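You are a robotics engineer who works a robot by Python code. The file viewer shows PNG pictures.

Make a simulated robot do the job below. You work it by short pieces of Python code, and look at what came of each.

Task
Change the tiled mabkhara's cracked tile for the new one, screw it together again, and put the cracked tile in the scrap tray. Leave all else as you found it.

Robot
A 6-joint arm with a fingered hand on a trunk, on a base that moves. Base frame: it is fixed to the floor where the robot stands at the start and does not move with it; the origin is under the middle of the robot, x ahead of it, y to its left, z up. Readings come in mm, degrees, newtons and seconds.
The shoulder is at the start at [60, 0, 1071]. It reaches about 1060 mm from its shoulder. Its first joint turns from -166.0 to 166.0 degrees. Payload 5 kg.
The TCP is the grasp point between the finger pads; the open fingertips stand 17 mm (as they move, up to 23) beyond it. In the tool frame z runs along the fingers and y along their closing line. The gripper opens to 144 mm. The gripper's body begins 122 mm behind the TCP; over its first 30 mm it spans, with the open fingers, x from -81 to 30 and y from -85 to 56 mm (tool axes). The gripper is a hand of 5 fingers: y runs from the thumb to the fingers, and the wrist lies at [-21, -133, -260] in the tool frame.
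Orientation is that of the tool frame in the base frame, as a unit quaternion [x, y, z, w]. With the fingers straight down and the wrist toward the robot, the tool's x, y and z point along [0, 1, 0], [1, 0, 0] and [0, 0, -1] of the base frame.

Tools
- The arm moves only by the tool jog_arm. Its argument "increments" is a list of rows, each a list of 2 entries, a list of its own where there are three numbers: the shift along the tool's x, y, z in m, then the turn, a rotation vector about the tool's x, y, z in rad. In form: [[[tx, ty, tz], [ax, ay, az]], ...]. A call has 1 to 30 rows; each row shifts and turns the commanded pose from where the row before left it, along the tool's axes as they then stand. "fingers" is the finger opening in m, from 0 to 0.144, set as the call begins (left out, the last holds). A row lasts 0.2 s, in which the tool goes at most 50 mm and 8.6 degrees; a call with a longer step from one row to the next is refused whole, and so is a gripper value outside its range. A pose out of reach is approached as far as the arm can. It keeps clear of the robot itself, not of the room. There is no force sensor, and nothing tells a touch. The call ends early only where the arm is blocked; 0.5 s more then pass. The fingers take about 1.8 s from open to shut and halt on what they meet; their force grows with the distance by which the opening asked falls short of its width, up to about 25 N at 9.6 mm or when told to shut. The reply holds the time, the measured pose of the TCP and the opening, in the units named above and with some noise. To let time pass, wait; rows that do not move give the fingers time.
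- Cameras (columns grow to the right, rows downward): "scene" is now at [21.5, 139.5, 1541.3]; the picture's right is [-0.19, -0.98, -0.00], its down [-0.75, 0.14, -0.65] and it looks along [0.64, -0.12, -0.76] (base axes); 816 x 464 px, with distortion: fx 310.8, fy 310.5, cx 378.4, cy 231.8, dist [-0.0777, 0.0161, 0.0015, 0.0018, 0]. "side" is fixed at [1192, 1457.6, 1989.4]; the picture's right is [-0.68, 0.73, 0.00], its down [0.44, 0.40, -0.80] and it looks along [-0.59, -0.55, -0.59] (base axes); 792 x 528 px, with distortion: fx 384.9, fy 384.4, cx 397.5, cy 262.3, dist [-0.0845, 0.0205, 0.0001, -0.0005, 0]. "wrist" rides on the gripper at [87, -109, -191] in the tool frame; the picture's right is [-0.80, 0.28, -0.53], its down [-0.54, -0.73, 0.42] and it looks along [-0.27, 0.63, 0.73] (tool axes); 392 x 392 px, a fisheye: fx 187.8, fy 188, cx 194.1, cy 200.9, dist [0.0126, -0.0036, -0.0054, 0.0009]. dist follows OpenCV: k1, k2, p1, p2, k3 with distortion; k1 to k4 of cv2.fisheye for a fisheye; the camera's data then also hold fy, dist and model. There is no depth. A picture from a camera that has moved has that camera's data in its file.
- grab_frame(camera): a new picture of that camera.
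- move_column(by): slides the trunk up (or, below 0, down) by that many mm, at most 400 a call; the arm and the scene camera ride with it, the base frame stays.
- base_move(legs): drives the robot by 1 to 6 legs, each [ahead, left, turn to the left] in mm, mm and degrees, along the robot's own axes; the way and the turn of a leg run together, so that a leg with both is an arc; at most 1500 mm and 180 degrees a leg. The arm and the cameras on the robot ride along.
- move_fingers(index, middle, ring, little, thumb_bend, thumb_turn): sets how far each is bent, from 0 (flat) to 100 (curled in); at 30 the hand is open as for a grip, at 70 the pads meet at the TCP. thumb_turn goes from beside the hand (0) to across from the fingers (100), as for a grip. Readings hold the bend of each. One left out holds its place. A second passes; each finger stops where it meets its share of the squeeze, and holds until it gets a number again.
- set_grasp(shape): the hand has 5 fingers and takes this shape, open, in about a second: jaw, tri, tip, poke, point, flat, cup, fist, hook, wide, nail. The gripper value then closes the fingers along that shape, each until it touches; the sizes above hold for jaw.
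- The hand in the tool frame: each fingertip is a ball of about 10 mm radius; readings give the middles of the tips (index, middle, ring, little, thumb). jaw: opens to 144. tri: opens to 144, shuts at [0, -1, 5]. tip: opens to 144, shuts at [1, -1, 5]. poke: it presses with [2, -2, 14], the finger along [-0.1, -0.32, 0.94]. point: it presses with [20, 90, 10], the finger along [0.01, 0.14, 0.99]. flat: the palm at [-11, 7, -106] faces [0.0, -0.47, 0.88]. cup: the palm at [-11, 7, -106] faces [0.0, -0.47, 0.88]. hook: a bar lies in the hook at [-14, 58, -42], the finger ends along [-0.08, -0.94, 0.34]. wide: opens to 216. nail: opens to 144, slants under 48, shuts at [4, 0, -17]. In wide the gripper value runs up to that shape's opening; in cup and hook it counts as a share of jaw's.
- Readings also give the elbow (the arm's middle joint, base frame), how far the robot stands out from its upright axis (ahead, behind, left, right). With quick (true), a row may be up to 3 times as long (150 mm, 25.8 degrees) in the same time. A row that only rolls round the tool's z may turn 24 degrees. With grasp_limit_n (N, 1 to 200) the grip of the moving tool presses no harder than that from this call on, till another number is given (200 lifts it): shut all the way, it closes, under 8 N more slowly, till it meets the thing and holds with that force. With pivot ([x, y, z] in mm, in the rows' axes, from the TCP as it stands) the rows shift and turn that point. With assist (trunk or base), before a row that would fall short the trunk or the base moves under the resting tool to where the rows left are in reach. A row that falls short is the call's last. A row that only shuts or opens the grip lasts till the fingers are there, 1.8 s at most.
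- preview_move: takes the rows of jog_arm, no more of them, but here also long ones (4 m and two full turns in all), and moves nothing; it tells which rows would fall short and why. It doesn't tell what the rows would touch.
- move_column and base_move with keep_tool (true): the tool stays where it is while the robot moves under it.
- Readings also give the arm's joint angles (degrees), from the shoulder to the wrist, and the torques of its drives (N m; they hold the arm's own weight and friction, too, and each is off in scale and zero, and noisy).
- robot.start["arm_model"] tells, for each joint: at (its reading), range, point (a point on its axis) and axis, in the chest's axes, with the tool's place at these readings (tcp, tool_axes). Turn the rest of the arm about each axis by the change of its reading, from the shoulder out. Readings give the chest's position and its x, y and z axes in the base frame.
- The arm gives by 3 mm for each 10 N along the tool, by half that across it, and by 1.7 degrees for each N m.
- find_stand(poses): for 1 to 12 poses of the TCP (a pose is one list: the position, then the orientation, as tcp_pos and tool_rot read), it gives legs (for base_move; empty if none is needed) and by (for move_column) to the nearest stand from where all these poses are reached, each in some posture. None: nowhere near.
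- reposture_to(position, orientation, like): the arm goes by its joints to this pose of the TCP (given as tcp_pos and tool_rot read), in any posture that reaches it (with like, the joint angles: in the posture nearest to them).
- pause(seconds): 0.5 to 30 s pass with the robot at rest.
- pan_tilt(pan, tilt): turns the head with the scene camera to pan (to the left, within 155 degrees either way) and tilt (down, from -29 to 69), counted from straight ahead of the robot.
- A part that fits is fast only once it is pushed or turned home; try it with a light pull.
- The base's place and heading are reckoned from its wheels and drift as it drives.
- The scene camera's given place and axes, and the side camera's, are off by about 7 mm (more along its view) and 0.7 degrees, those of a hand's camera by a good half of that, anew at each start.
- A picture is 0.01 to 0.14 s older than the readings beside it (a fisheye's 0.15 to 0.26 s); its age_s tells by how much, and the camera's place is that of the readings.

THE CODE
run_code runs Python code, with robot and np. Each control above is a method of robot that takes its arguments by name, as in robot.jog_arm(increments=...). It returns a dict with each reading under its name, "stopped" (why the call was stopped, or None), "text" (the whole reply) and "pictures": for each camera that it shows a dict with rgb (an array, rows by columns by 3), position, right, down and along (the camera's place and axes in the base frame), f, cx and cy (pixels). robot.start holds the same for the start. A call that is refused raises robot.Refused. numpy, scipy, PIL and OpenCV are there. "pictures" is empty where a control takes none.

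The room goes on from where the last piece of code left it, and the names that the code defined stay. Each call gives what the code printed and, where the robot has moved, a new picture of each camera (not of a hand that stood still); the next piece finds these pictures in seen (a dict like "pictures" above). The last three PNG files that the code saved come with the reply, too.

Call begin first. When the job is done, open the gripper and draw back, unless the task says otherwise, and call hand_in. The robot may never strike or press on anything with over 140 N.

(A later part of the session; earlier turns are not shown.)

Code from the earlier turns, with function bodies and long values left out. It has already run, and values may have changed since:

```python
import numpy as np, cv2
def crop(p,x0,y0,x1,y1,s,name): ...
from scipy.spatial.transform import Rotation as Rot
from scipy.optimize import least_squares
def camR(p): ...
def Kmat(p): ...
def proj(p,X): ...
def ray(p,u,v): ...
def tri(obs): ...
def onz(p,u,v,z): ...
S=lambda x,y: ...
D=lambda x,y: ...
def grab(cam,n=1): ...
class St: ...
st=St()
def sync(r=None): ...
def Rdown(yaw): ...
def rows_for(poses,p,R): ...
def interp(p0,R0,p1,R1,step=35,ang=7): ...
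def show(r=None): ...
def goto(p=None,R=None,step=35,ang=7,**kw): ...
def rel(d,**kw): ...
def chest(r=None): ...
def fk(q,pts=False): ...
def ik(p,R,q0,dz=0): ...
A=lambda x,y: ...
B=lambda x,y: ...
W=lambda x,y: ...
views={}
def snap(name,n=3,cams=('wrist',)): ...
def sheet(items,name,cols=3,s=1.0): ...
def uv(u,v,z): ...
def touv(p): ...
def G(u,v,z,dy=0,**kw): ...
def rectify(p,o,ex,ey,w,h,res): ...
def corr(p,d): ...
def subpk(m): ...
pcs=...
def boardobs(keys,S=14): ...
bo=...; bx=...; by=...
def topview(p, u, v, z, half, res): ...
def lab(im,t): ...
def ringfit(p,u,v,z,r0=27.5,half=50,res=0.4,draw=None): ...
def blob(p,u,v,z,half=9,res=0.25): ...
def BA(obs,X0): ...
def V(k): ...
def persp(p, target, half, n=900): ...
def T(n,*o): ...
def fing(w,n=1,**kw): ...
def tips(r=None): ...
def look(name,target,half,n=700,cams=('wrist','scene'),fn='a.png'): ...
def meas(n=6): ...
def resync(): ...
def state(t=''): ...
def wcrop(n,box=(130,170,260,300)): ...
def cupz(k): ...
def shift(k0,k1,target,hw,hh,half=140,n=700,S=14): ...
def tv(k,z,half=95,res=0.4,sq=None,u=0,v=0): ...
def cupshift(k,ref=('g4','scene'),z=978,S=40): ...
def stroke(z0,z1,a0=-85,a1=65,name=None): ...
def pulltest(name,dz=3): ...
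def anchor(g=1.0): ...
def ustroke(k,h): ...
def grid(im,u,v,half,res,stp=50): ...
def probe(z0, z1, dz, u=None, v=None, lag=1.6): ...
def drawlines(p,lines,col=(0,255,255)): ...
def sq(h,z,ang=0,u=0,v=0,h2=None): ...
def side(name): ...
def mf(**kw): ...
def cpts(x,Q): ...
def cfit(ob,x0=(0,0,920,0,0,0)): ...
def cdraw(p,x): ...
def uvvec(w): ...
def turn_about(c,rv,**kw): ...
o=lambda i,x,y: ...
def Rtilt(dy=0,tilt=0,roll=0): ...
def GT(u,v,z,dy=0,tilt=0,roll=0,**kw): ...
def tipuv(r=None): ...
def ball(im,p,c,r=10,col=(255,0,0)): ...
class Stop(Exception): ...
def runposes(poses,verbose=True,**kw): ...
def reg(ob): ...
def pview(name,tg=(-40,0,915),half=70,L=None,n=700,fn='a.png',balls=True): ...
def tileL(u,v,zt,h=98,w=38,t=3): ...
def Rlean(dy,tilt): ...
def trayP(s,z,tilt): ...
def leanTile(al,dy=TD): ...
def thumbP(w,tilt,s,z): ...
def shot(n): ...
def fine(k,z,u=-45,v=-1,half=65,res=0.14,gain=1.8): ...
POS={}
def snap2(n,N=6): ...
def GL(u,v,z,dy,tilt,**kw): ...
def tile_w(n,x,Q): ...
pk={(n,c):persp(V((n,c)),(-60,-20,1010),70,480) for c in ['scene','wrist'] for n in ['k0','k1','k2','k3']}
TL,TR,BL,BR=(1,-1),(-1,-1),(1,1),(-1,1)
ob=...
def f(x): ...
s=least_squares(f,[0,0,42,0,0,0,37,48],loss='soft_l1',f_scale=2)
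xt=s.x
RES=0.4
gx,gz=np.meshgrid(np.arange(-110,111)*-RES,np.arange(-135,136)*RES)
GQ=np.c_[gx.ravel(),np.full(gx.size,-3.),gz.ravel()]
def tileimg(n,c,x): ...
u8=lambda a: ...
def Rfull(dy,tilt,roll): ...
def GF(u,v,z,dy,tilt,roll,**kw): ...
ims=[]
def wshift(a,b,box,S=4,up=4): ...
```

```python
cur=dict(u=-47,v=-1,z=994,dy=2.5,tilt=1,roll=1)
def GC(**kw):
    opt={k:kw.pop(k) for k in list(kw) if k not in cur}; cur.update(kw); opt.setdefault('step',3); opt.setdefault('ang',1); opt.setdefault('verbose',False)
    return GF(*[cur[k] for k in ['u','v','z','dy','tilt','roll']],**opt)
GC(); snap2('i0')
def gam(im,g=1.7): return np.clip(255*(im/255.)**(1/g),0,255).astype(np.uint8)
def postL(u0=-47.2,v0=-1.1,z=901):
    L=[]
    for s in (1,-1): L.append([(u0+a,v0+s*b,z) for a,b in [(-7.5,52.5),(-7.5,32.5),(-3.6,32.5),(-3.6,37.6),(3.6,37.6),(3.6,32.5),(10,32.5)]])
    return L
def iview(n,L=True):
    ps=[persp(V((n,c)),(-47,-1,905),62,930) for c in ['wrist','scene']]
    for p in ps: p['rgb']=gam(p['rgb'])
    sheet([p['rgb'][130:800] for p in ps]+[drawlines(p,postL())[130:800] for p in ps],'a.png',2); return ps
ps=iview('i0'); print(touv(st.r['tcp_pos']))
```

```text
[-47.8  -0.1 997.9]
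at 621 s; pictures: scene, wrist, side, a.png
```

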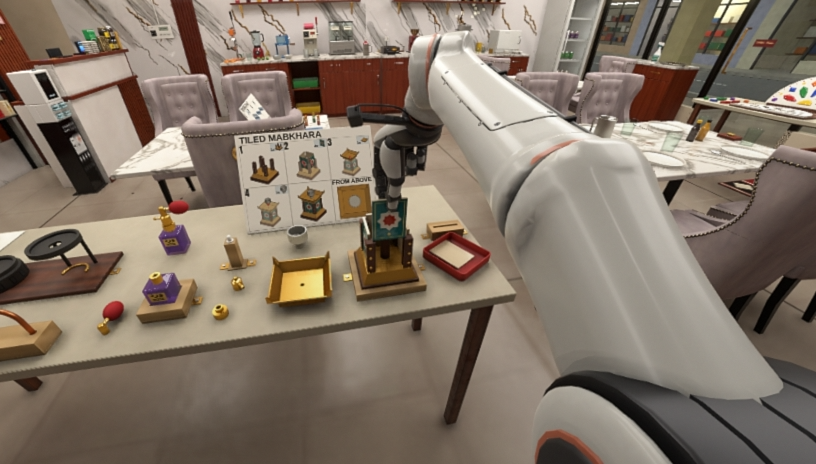

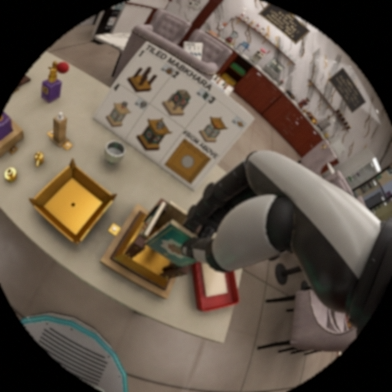

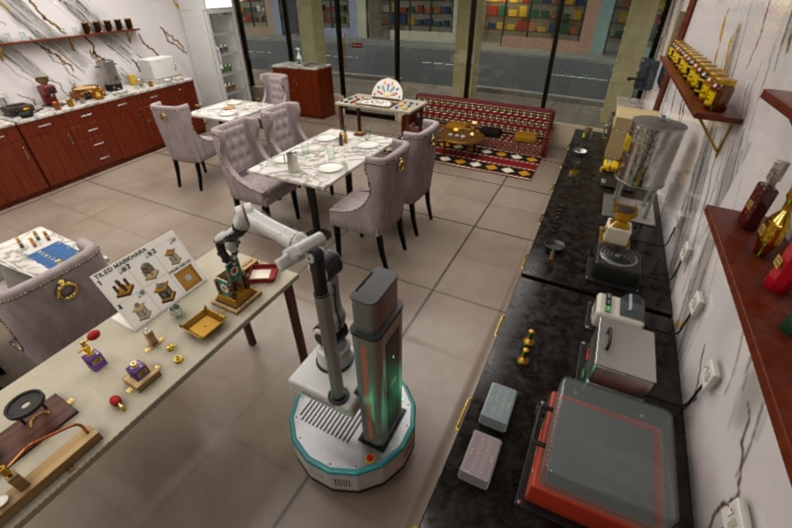

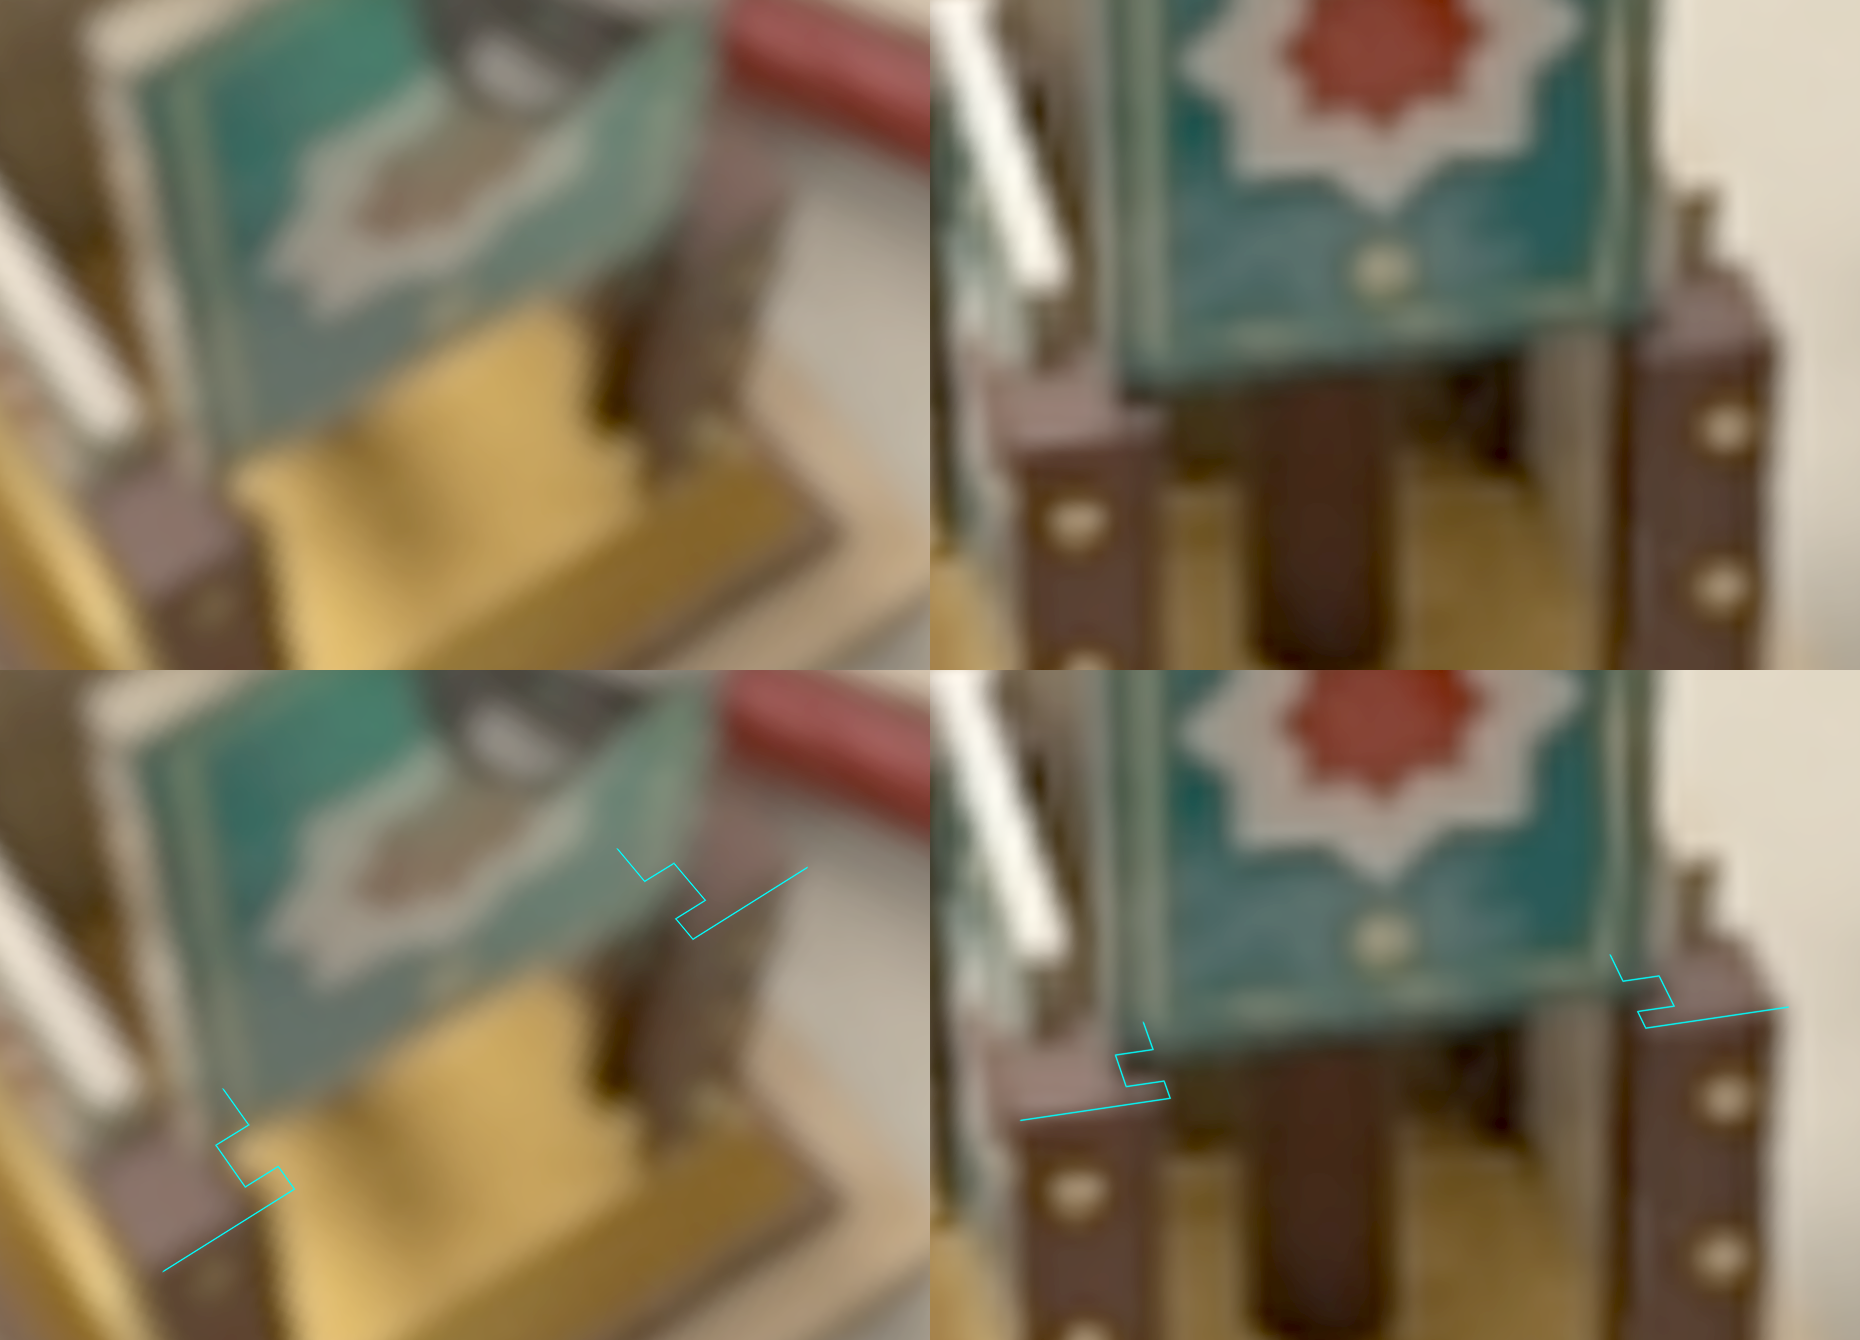

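```python
from scipy.special import erf
def rays(p,uu,vv):
    if p['model']=='fisheye':
        x=(uu-p['cx'])/p['f'];y=(vv-p['cy'])/p['fy'];td=np.hypot(x,y)+1e-12;k=p['dist'];th=td.copy()
        for i in range(12): th=td/(1+k[0]*th**2+k[1]*th**4+k[2]*th**6+k[3]*th**8)
        d=np.stack([np.sin(th)*x/td,np.sin(th)*y/td,np.cos(th)],-1)
    else:
        q=cv2.undistortPointsIter(np.stack([uu,vv],-1).reshape(-1,1,2).astype(float),Kmat(p),np.array(p['dist'],float),None,None,(3,50,1e-9)).reshape(uu.shape+(2,))
        d=np.concatenate([q,np.ones(uu.shape+(1,))],-1)
    return d@camR(p)
A3=np.array([uvvec((1,0,0)),uvvec((0,1,0)),uvvec((0,0,1))])
SH=np.array([18.9,10.5,36.,3.6,31.5,43.])
def pattern(a,b,S,s=0.35):
    E_=lambda d:0.5*(1+erf(d/s)); m=np.minimum(np.maximum(abs(a),abs(b)),(abs(a)+abs(b))/2**.5)
    line=lambda d:np.exp(-.5*(d/0.7)**2)
    return [E_(S[0]-m),E_(S[1]-m),E_(S[3]-np.hypot(a,abs(b)-S[2])),line(abs(a)-S[4])*E_(S[5]-abs(b))+line(abs(b)-S[5])*E_(S[4]-abs(a))]
# pose y: centre of the FRONT face (u,v,z), rotation vector (deg) about u,v,z
def tpts(y,Q): return Rot.from_rotvec(np.radians(y[3:6])).apply(np.array(Q,float))+y[:3]
class TV:
    def __init__(s,p,y0,excl=None,SS=4):
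        s.p=p; s.SS=SS; q=proj(p,np.array([uv(*c) for c in tpts(y0,[(0,a,b) for a in(-40,40) for b in(-52,52)])]))
        x0,y0_=np.floor(q.min(0)).astype(int)-3; x1,y1=np.ceil(q.max(0)).astype(int)+3
        s.im=p['rgb'][y0_:y1,x0:x1].astype(float); uu,vv=np.meshgrid((np.arange((x1-x0)*SS)+.5)/SS-.5+x0,(np.arange((y1-y0_)*SS)+.5)/SS-.5+y0_)
        s.d=rays(p,uu,vv)@A3.T; s.o=touv(p['position']); s.sig=1.05 if p['model']=='fisheye' else 0.6
        a,b=[s.dn(t) for t in s.ab(y0)]
        mb=43.5 if p['model']=='fisheye' else 45
        s.m=(abs(a)<33.5)&(abs(b)<mb)
        if excl is not None: s.m&=~excl(a,b)
        s.a,s.b=a[s.m]/40,b[s.m]/50
    def dn(s,t): return t.reshape(t.shape[0]//s.SS,s.SS,-1,s.SS).mean((1,3))
    def ab(s,y):
        R=Rot.from_rotvec(np.radians(y[3:6])).as_matrix(); o=R.T@(s.o-y[:3]); d=s.d@R; t=-o[0]/d[...,0]
        return o[1]+t*d[...,1],o[2]+t*d[...,2]
    def res(s,y,S,full=False):
        a,b=s.ab(y); F=[s.dn(cv2.GaussianBlur(f_,(0,0),s.sig*s.SS))[s.m] for f_ in pattern(a,b,S)]
        Am=np.array(F+[F[0]*s.a,F[0]*s.b]+[s.a**i*s.b**j for i in range(4) for j in range(4-i)]).T; Y=s.im[s.m]
        c=np.linalg.lstsq(Am,Y,rcond=None)[0]; r=Y-Am@c
        if full: o=np.zeros_like(s.im); o[s.m]=Am@c; return o
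        return r.ravel()
exS=lambda a,b:(b>14)&(a<14)&(a>-24)
exW=lambda a,b:(b>-14)&(a<11)
def tfit(ps,y0,S=None,fitS=False,exs=(exW,exS),prior=None):
    S=SH if S is None else S; y=np.array(y0,float)
    for it in range(2):
        tv=[TV(p,y,e) for p,e in zip(ps,exs)]
        def f(x):
            r=[t.res(x[:6],x[6:] if fitS else S)/(2. if t.p['model']=='fisheye' else 5.) for t in tv]
            return np.concatenate(r)
        s=least_squares(f,np.r_[y,S] if fitS else y,loss='soft_l1',diff_step=None,x_scale=1,jac='3-point',max_nfev=30)
        y=s.x[:6]
        if fitS: S=s.x[6:]
    return y,S,tv,s
def tshow(tv,y,S,fn='a.png'):
    ims=[]
    for t in tv:
        for im in (t.im*t.m[...,None],t.res(y,S,True)): ims.append(cv2.resize(gam(u8(im)),None,fx=8,fy=8,interpolation=cv2.INTER_NEAREST))
    sheet(ims,fn,4)
y,S_,tv,s=tfit([V(('i0','wrist')),V(('i0','scene'))],[-49,1,954,0,0,0],fitS=True)
print(y.round(2).tolist(),S_.round(2).tolist(),np.sqrt(np.mean(s.fun**2))); tshow(tv,y,S_)
```

```text
[-47.37, 0.7, 951.81, 0.23, -0.34, -1.57] [19.24, 10.63, 36.0, 3.96, 31.36, 46.28] 1.1396047097512043
at 621 s; pictures: none, as the robot has not moved
```

```python
SH=np.array([19.24,10.63,36.,3.9,31.36,43.])
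# static planar patches: centre (uv), plane axes, half sizes
def planepatch(p,c,e1,e2,h1,h2,res):
    e1,e2=uvvec(e1),uvvec(e2); return rectify(p,uv(*c)-h1*e1-h2*e2,e1,e2,2*h1+res/2,2*h2+res/2,res)[0].astype(np.float32)
U_,V_,Z_=(1,0,0),(0,1,0),(0,0,1)
PAT={'wrist':[((0,97,762),U_,V_,16,16),((-72,72,782),U_,V_,18,18),((-72,-72,782),U_,V_,18,18),((72,76,782),U_,V_,14,14),((-32,45,915.5),U_,V_,11,7),((33,43,915.5),U_,V_,12,10),((-48,47,901),U_,V_,10,9)],
     'scene':[((0,97,762),U_,V_,22,18),((-72,72,782),U_,V_,22,20),((-72,-72,782),U_,V_,22,20),((-54,44,880),V_,Z_,8,16),((-54,-46,880),V_,Z_,8,16),((-54,44,836),V_,Z_,8,14),((-54,-46,836),V_,Z_,8,14),((-20,45,915.5),U_,V_,22,6)]}
def register(n,c,ref,verbose=True,board=True):
    p=V((n,c)); pr=ref; ob=[]; res=0.25; m=4
    for k,(ct,e1,e2,h1,h2) in enumerate(PAT[c]):
        a=planepatch(pr,ct,e1,e2,h1,h2,res); b=planepatch(p,ct,e1,e2,h1+m,h2+m,res)
        s=subpk(cv2.matchTemplate(b,a,cv2.TM_CCOEFF_NORMED))
        if s is None or s[2]<0.85: 
            if verbose: print(' patch',k,'bad',s)
            continue
        d=np.array([s[0]*res-m,s[1]*res-m]); X=uv(*ct); ob.append((X,proj(p,X+d[0]*uvvec(e1)+d[1]*uvvec(e2))[0],0.15,k))
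    if board:
        A_=rectify(pr,bo-20*bx-20*by,bx,by,460,340,1.)[0].astype(np.float32);B_=rectify(p,bo-20*bx-20*by,bx,by,460,340,1.)[0].astype(np.float32); S8=6
        for j,(x,y,a,b) in enumerate(pcs):
            s=subpk(cv2.matchTemplate(B_[y-b-S8:y+b+1+S8,x-a-S8:x+a+1+S8],A_[y-b:y+b+1,x-a:x+a+1],cv2.TM_CCOEFF_NORMED))
            if s and s[2]>0.95: ob.append((bo+(x-20)*bx+(y-20)*by,proj(p,bo+(x+s[0]-S8-20)*bx+(y+s[1]-S8-20)*by)[0],0.12,'b'))
    X=np.array([o_[0] for o_ in ob]);q=np.array([o_[1] for o_ in ob]);w=np.array([[o_[2]] for o_ in ob])
    s=least_squares(lambda e:np.r_[((proj(corr(p,e),X)-q)/w).ravel(),e[:3]/1.5,e[3:]/.3],np.zeros(6),loss='soft_l1')
    if verbose: print(n,c,s.x.round(2).tolist(),len(ob),[(o_[3],r_.round(2).tolist()) for o_,r_ in zip(ob,proj(corr(p,s.x),X)-q) if o_[3]!='b'])
    return corr(p,s.x)
REF={c:V(('p3',c)) for c in ['wrist','scene']}
exO=lambda a,b:((abs(a+3)<14)&(abs(b+3)<16))
yo,_,tvo,s=tfit([REF['wrist'],REF['scene']],[-50,-1,937,0,0,0],exs=(lambda a,b:exW(a,b)|exO(a,b),lambda a,b:exS(a,b)|exO(a,b)))
print('old',yo.round(2).tolist(),np.sqrt(np.mean(s.fun**2)))
pw,ps_=register('i0','wrist',REF['wrist']),register('i0','scene',REF['scene'])
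y,_,tv,s=tfit([pw,ps_],y); print('new',y.round(2).tolist(),np.sqrt(np.mean(s.fun**2)))
print(tpts(yo,[(0,37,-49),(0,-37,-49),(0,37,-35),(0,-37,-35)])); print(tpts(y,[(0,37,-49),(0,-37,-49)]))
tshow(tv,y,SH,'t1.png'); tshow(tvo,yo,SH,'t2.png')
```

```text
old [-51.1, 1.3, 938.3, -0.94, -0.39, 0.74] 1.5721304860310379
i0 wrist [-1.34, 1.69, -0.22, -0.03, -0.02, 0.07] 21 [(0, [-0.02, 0.0]), (1, [0.17, 0.07]), (2, [0.1, 0.04]), (3, [-0.03, -0.05]), (4, [0.04, 0.11]), (5, [-0.04, 0.09]), (6, [-0.45, -0.2])]
i0 scene [-0.01, 0.08, 0.03, -0.0, 0.0, -0.01] 19 [(0, [0.01, 0.02]), (1, [-0.0, 0.01]), (2, [0.02, -0.03]), (3, [0.0, 0.0]), (4, [-0.01, 0.01]), (5, [0.01, -0.01]), (6, [-0.04, 0.02]), (7, [0.0, -0.01])]
new [-50.43, 1.56, 953.84, 0.35, -0.14, -1.03] 1.271124980532024
[[-51.2  37.5 888.7]
 [-50.3 -36.5 889.9]
 [-51.3  37.7 902.7]
 [-50.4 -36.3 903.9]]
[[-49.6  38.8 905.1]
 [-51.  -35.1 904.6]]
at 621 s; pictures: none, as the robot has not moved
```

```python
def measure(n,y0):
    snap2(n); pw,ps_=register(n,'wrist',REF['wrist'],False),register(n,'scene',REF['scene'],False)
    y,_,tv,s=tfit([pw,ps_],y0); b=tpts(y,[(0,37,-49),(0,-37,-49)])
    print(n,'pose',y.round(2).tolist(),'bottom mid',b.mean(0).round(2).tolist(),'rms',round(np.sqrt(np.mean(s.fun**2)),2),'tcp',touv(st.r['tcp_pos']),st.r['joint torques'][1],st.r['joint torques'][3]); return y,b.mean(0),tv
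GC(u=-47.5,v=-2.6,z=992.5,dy=3.7)
y,b,tv=measure('i1',y+[-.5,-1.6,-1.5,0,0,1.2])
tshow(tv,y,SH,'t1.png'); iview('i1')
import os; print(os.getcwd(),os.listdir('.'))
```

```text
i1 pose [-51.52, -0.42, 952.46, 0.41, -0.14, 0.14] bottom mid [-51.4, -0.07, 903.46] rms 1.21 tcp [-47.7  -3.4 997.5] -16.59 -17.61
/workdir/runs/start0 ['now.json', '.link', '.new', 'a.png', '.mark', 'c.png', '.shown', 't2.png', 'printed.txt', 'pics', 't1.png', 'b.png']
at 622 s; pictures: scene, wrist, side, a.png
```

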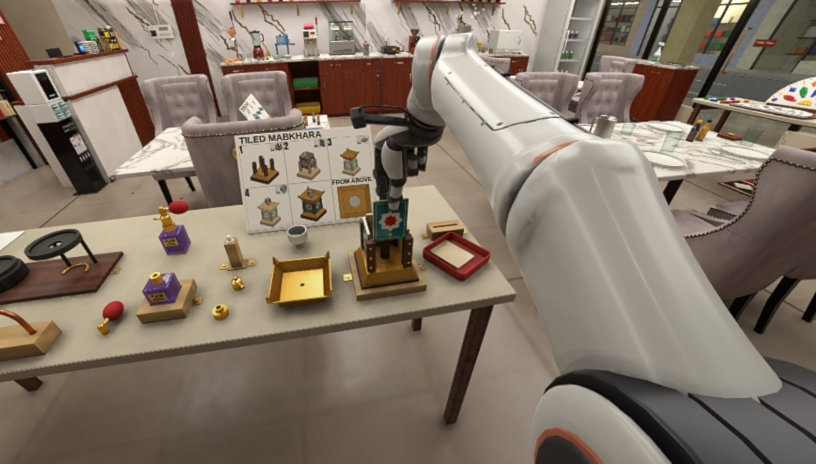

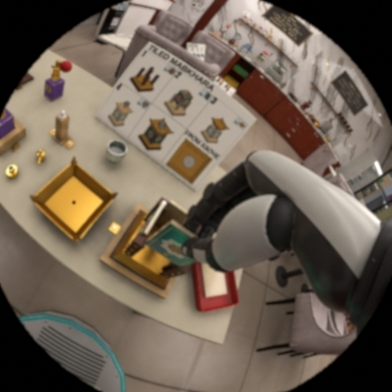

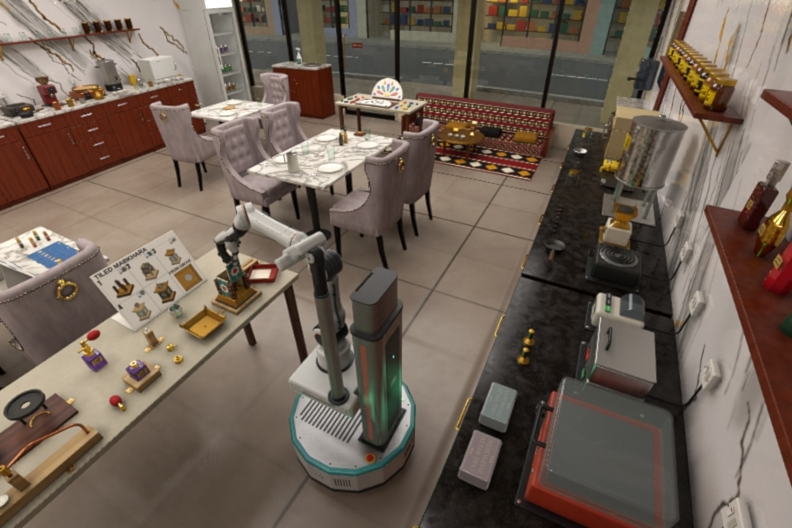

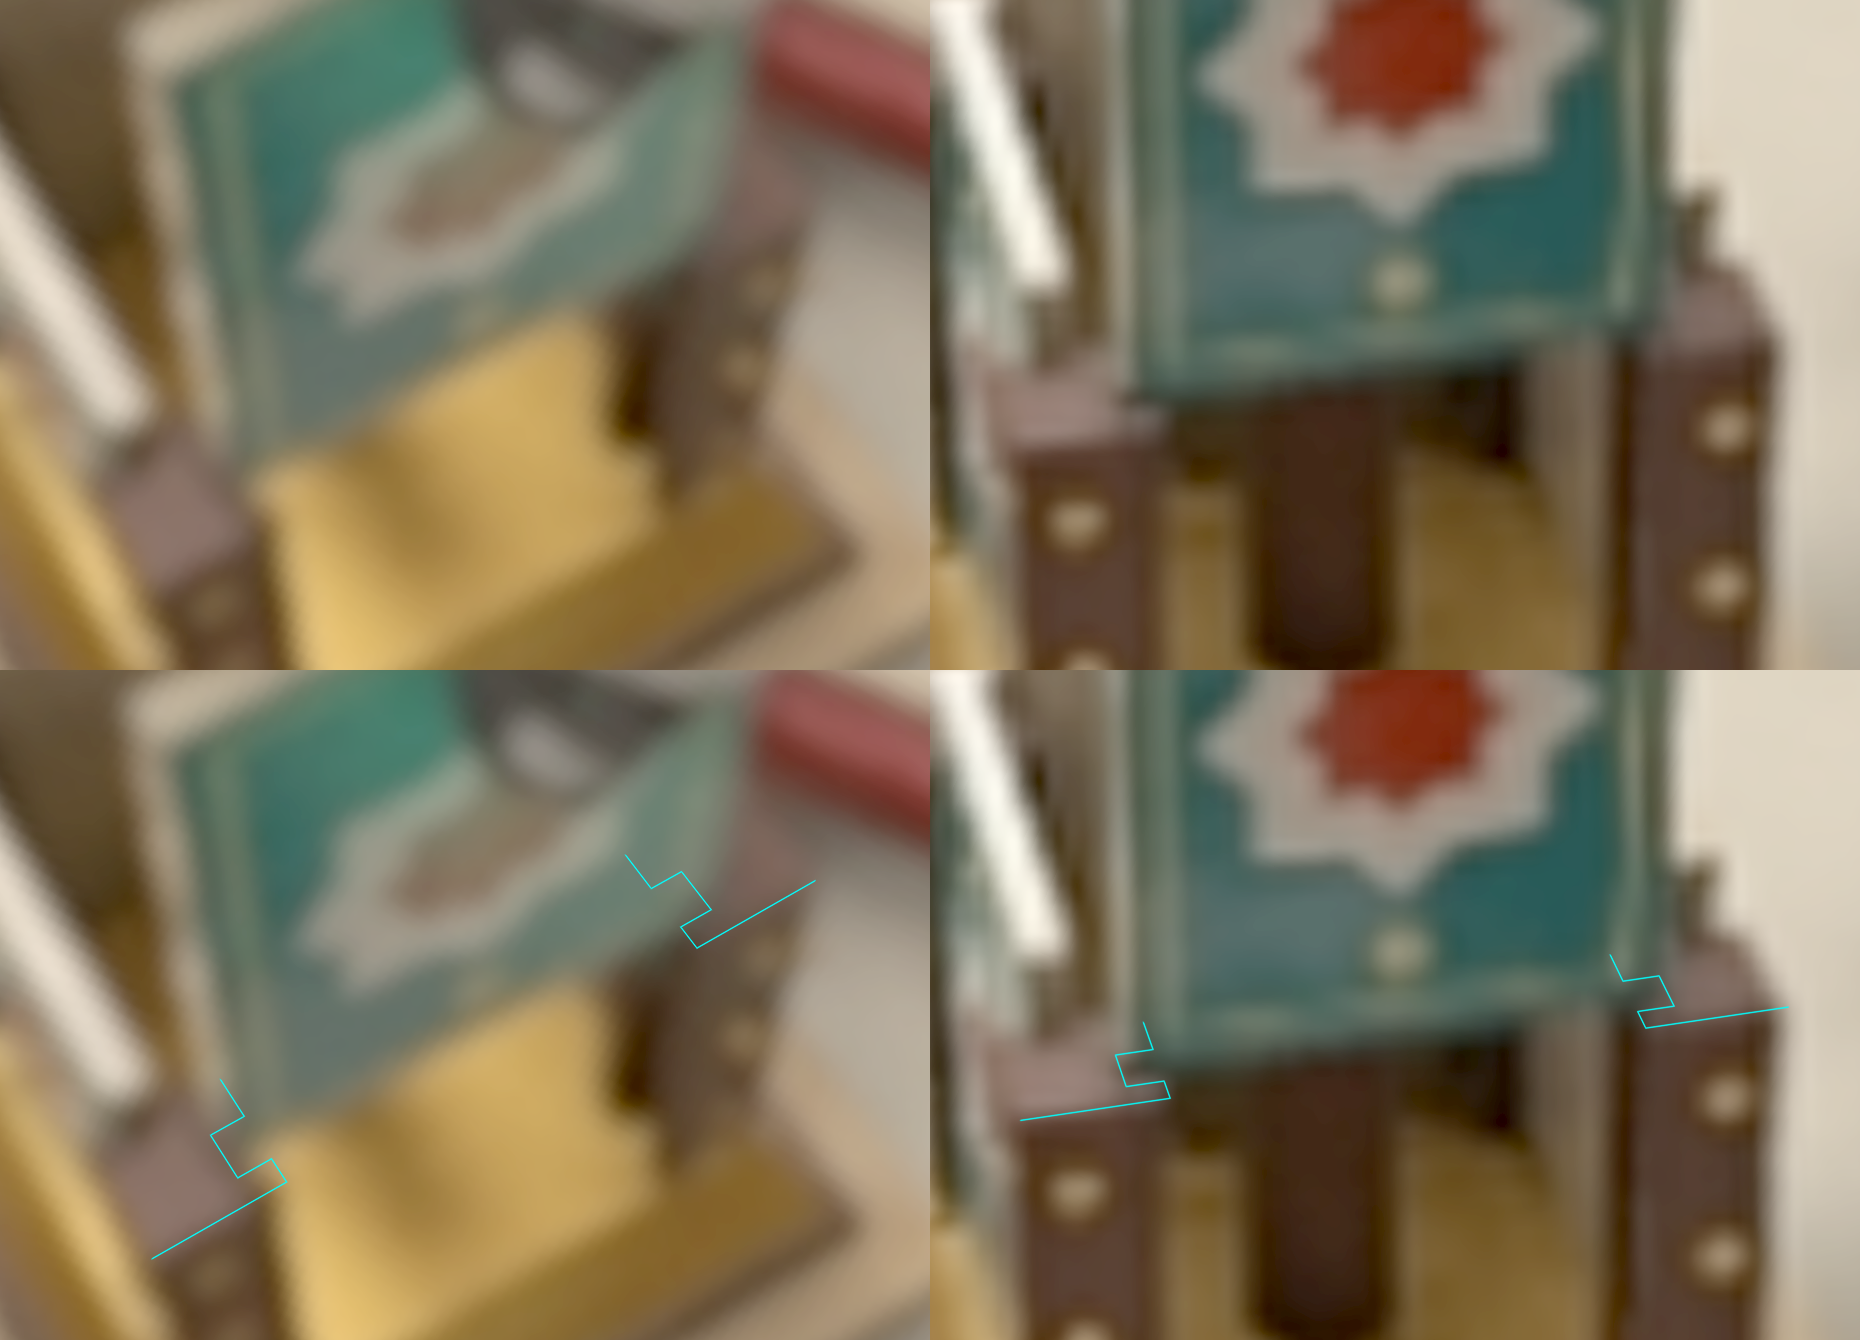

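```python
GC(u=-47.0,v=-2.3,z=991.5); y,b,tv=measure('i2',y+[.5,.3,-1,0,0,0])
for i in range(4):
    z0=b[2]; GC(z=cur['z']-1.5); y,b,tv=measure('i3_%d'%i,y+[0,0,-1.2,0,0,0])
    if z0-b[2]<0.7: print('blocked'); break
iview('i3_%d'%i)
```

```text
i2 pose [-50.9, 0.0, 951.51, 0.38, -0.27, 0.03] bottom mid [-50.67, 0.33, 902.51] rms 1.25 tcp [-48.4  -3.2 995.2] -15.97 -17.53
i3_0 pose [-50.21, -0.38, 950.53, 0.08, -0.18, -0.2] bottom mid [-50.06, -0.31, 901.53] rms 1.28 tcp [-46.5  -3.7 995.7] -16.11 -17.28
i3_1 pose [-51.01, -0.83, 948.87, 0.11, -0.21, -0.12] bottom mid [-50.83, -0.74, 899.87] rms 1.17 tcp [-46.9  -4.  993.1] -16.85 -17.19
i3_2 pose [-51.5, -0.95, 947.28, 0.54, 0.06, 0.24] bottom mid [-51.56, -0.48, 898.29] rms 1.11 tcp [-48.2  -2.5 991.2] -16.9 -16.76
i3_3 pose [-50.43, -0.77, 946.08, 0.62, 0.2, 0.37] bottom mid [-50.6, -0.24, 897.08] rms 1.19 tcp [-47.2  -2.8 991.2] -16.41 -17.18
at 628 s; pictures: scene, wrist, side, a.png
```

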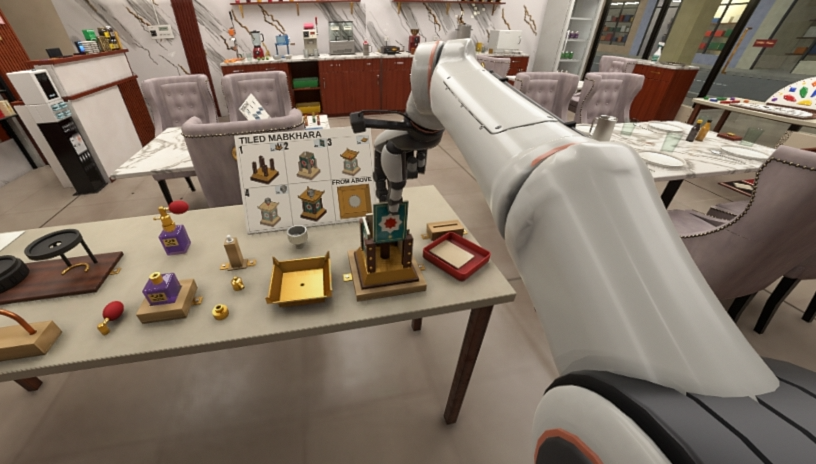

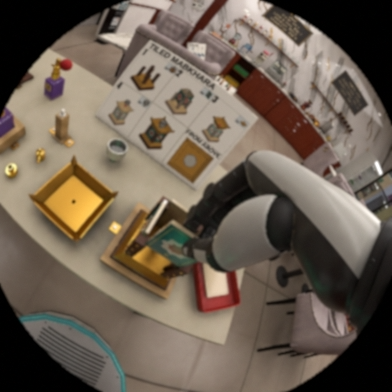

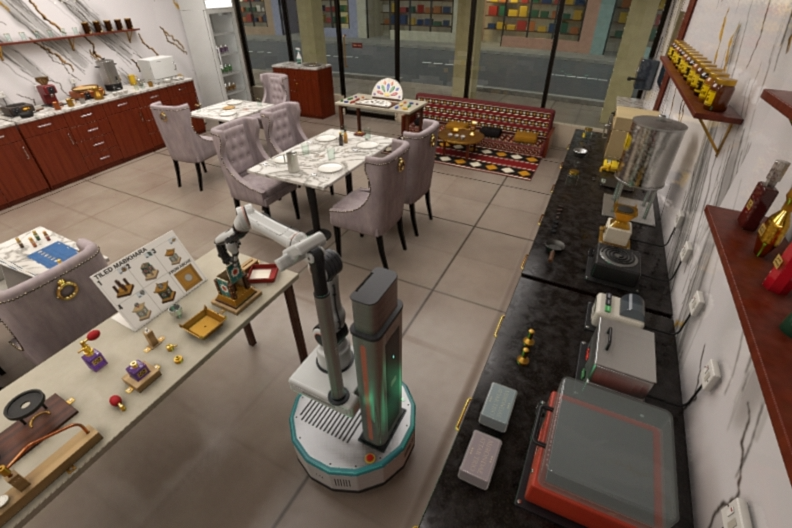

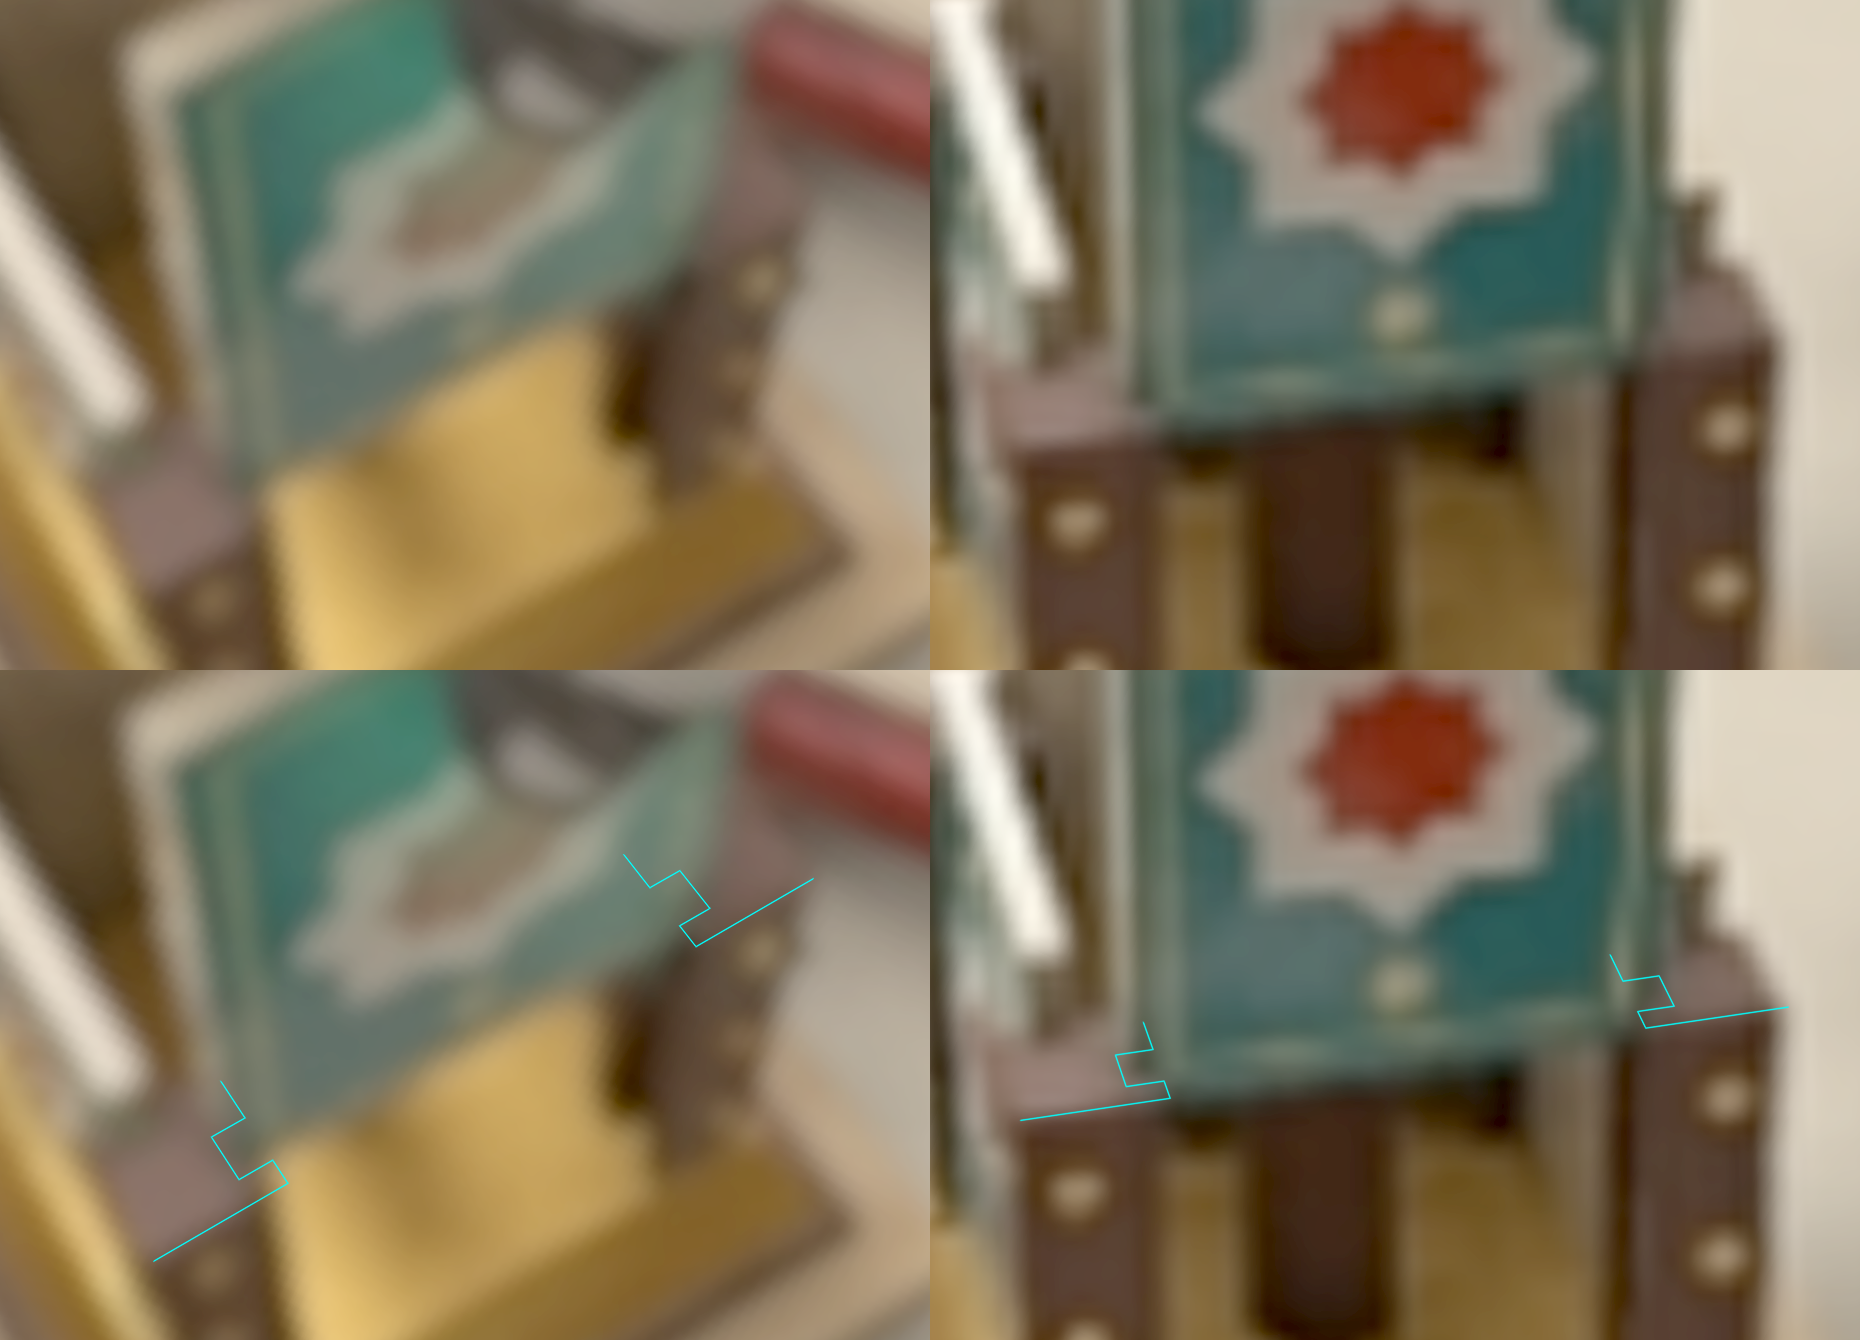

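```python
def lag(): return touv(st.r['tcp_pos'])-touv(st.p)
ok=True
for z,tilt in [(982,1),(976,1),(968,1),(958,2),(948,4),(938,7),(928,9),(918,11),(912,12)]:
    GC(z=z,tilt=tilt,step=2.5); l=lag(); print(z,l,st.r['joint torques'][1],st.r['joint torques'][3],st.r['width'])
    if l[2]>2.5: ok=False; break
snap2('i4'); print(tipuv()); pview('i4',(-45,0,880),80,tileL(-47.2,-1.1,915.4,w=37),n=800,balls=False)
```

```text
982 [-0.3 -0.2  0. ] -16.3 -17.26 0.0
976 [-2.4  0.1 -0.6] -16.23 -17.87 0.0
968 [0.2 0.  0.8] -16.77 -17.24 0.3
958 [-0.6 -1.7  1.5] -16.2 -17.52 0.3
948 [-0.7 -1.4 -0.2] -14.71 -18.22 0.2
938 [-0.5 -0.6 -0.1] -14.66 -18.51 0.2
928 [-1.  0. -0.] -13.89 -18.16 0.2
918 [-1.6 -0.1 -1.2] -14.41 -17.97 0.2
912 [ 0.6 -0.1 -1. ] -13.78 -18.62 0.0
[[-37.   10.  913.6]
 [-35.5 -13.8 912.4]
 [-57.7  -3.6 908.4]]
at 639 s; pictures: scene, wrist, side, a.png
```

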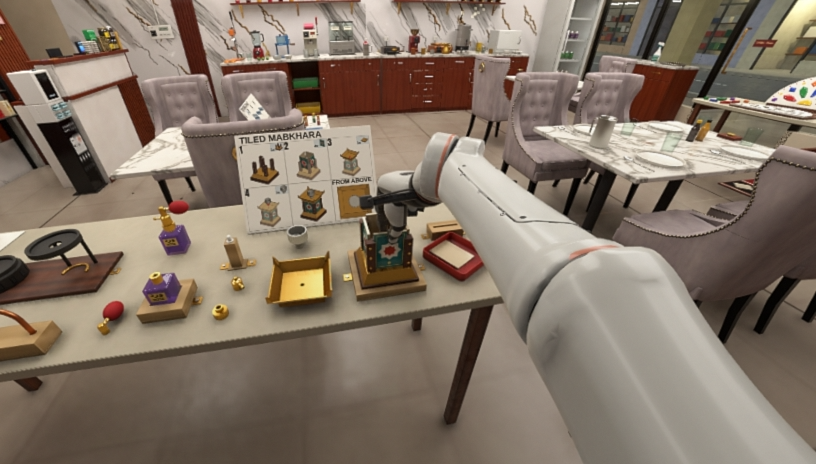

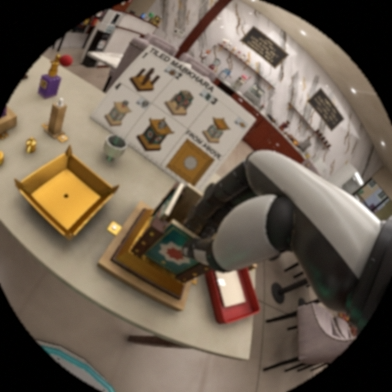

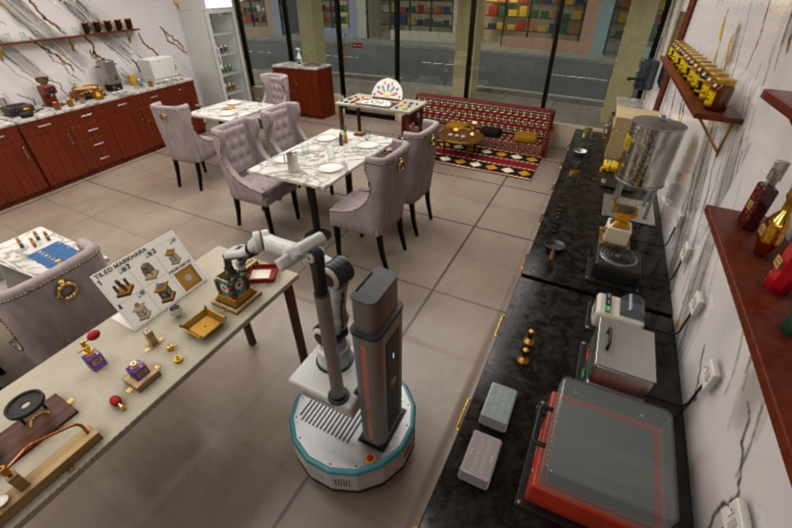

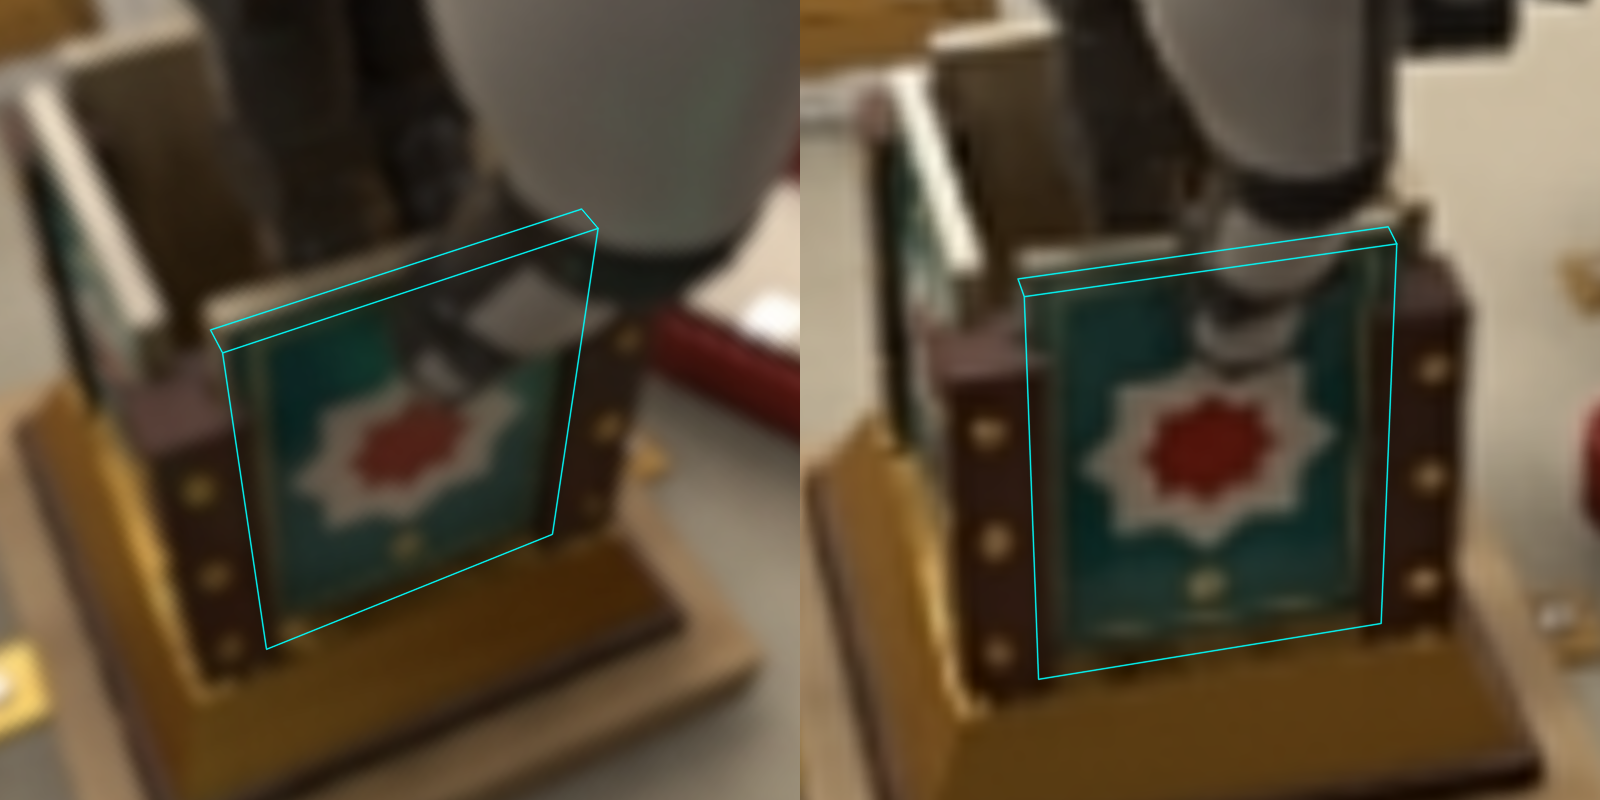

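```python
for z in [909,907,905.5,904,902.5]:
    GC(z=z,step=2); l=lag(); print(z,l,st.r['joint torques'][1],st.r['joint torques'][3],st.r['width'])
    if st.r['joint torques'][3]>-15.5: break
GC(z=cur['z']+1); fing(10,2); tips(); anchor(0.7); GC(u=-48,z=cur['z']+6,step=3); fing(15,2); GC(z=935,step=5); GC(z=990,tilt=0,dy=0,roll=0,step=15,ang=4)
G(0,-130,985,20); snap2('i5')
yf,_,tv,s=tfit([V(('i5','wrist')),V(('i5','scene'))],[-50,0,866,0,0,0],exs=(lambda a,b:abs(a)>30,lambda a,b:abs(a)>30)); print(yf)
yo2,_,tv,s=tfit([V(('r3','wrist')),V(('r3','scene'))],[-50,0,866,0,0,0],exs=(lambda a,b:(abs(a)>30)|exO(a,b),lambda a,b:(abs(a)>30)|exO(a,b))); print(yo2)
sheet([persp(V(k),(-20,0,880),85,640)['rgb'] for k in [('i5','wrist'),('i5','scene'),('r3','scene')]],'a.png',3)
```

```text
909 [-2.4  0.2 -0.5] -13.03 -18.51 0.0
907 [-0.1  0.6  0.7] -12.89 -18.1 0.0
905.5 [-0.3  0.3  2.2] -11.83 -16.94 0.0
904 [-0.4  0.3  3.5] -10.99 -14.93 0.0
tri 7.5 [68.0, 69.0, 100.0, 100.0, 68.0, 100.0] [[11.4, 13.4, 5.9], [-11.7, 13.2, 5.1], [-36.1, -5.7, -93.4], [-52.2, -8.0, -99.8], [-0.1, -16.2, 4.8]]
t 648.8 tcp [572.0, -80.4, 984.2] err [ 0.3 -1.2 -0.8] [ 0.4 -0.2  0.2] w 13.9 q [24.9, 7.7, 0.0, 75.3, 2.4, 84.6, -72.0] stop None
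[-46.8  -0.6 864.6  -0.1  -0.1  -0.2]
[-51.2  -0.3 867.5   0.5  -0.6   1.4]
at 649 s; pictures: scene, wrist, side, a.png
```

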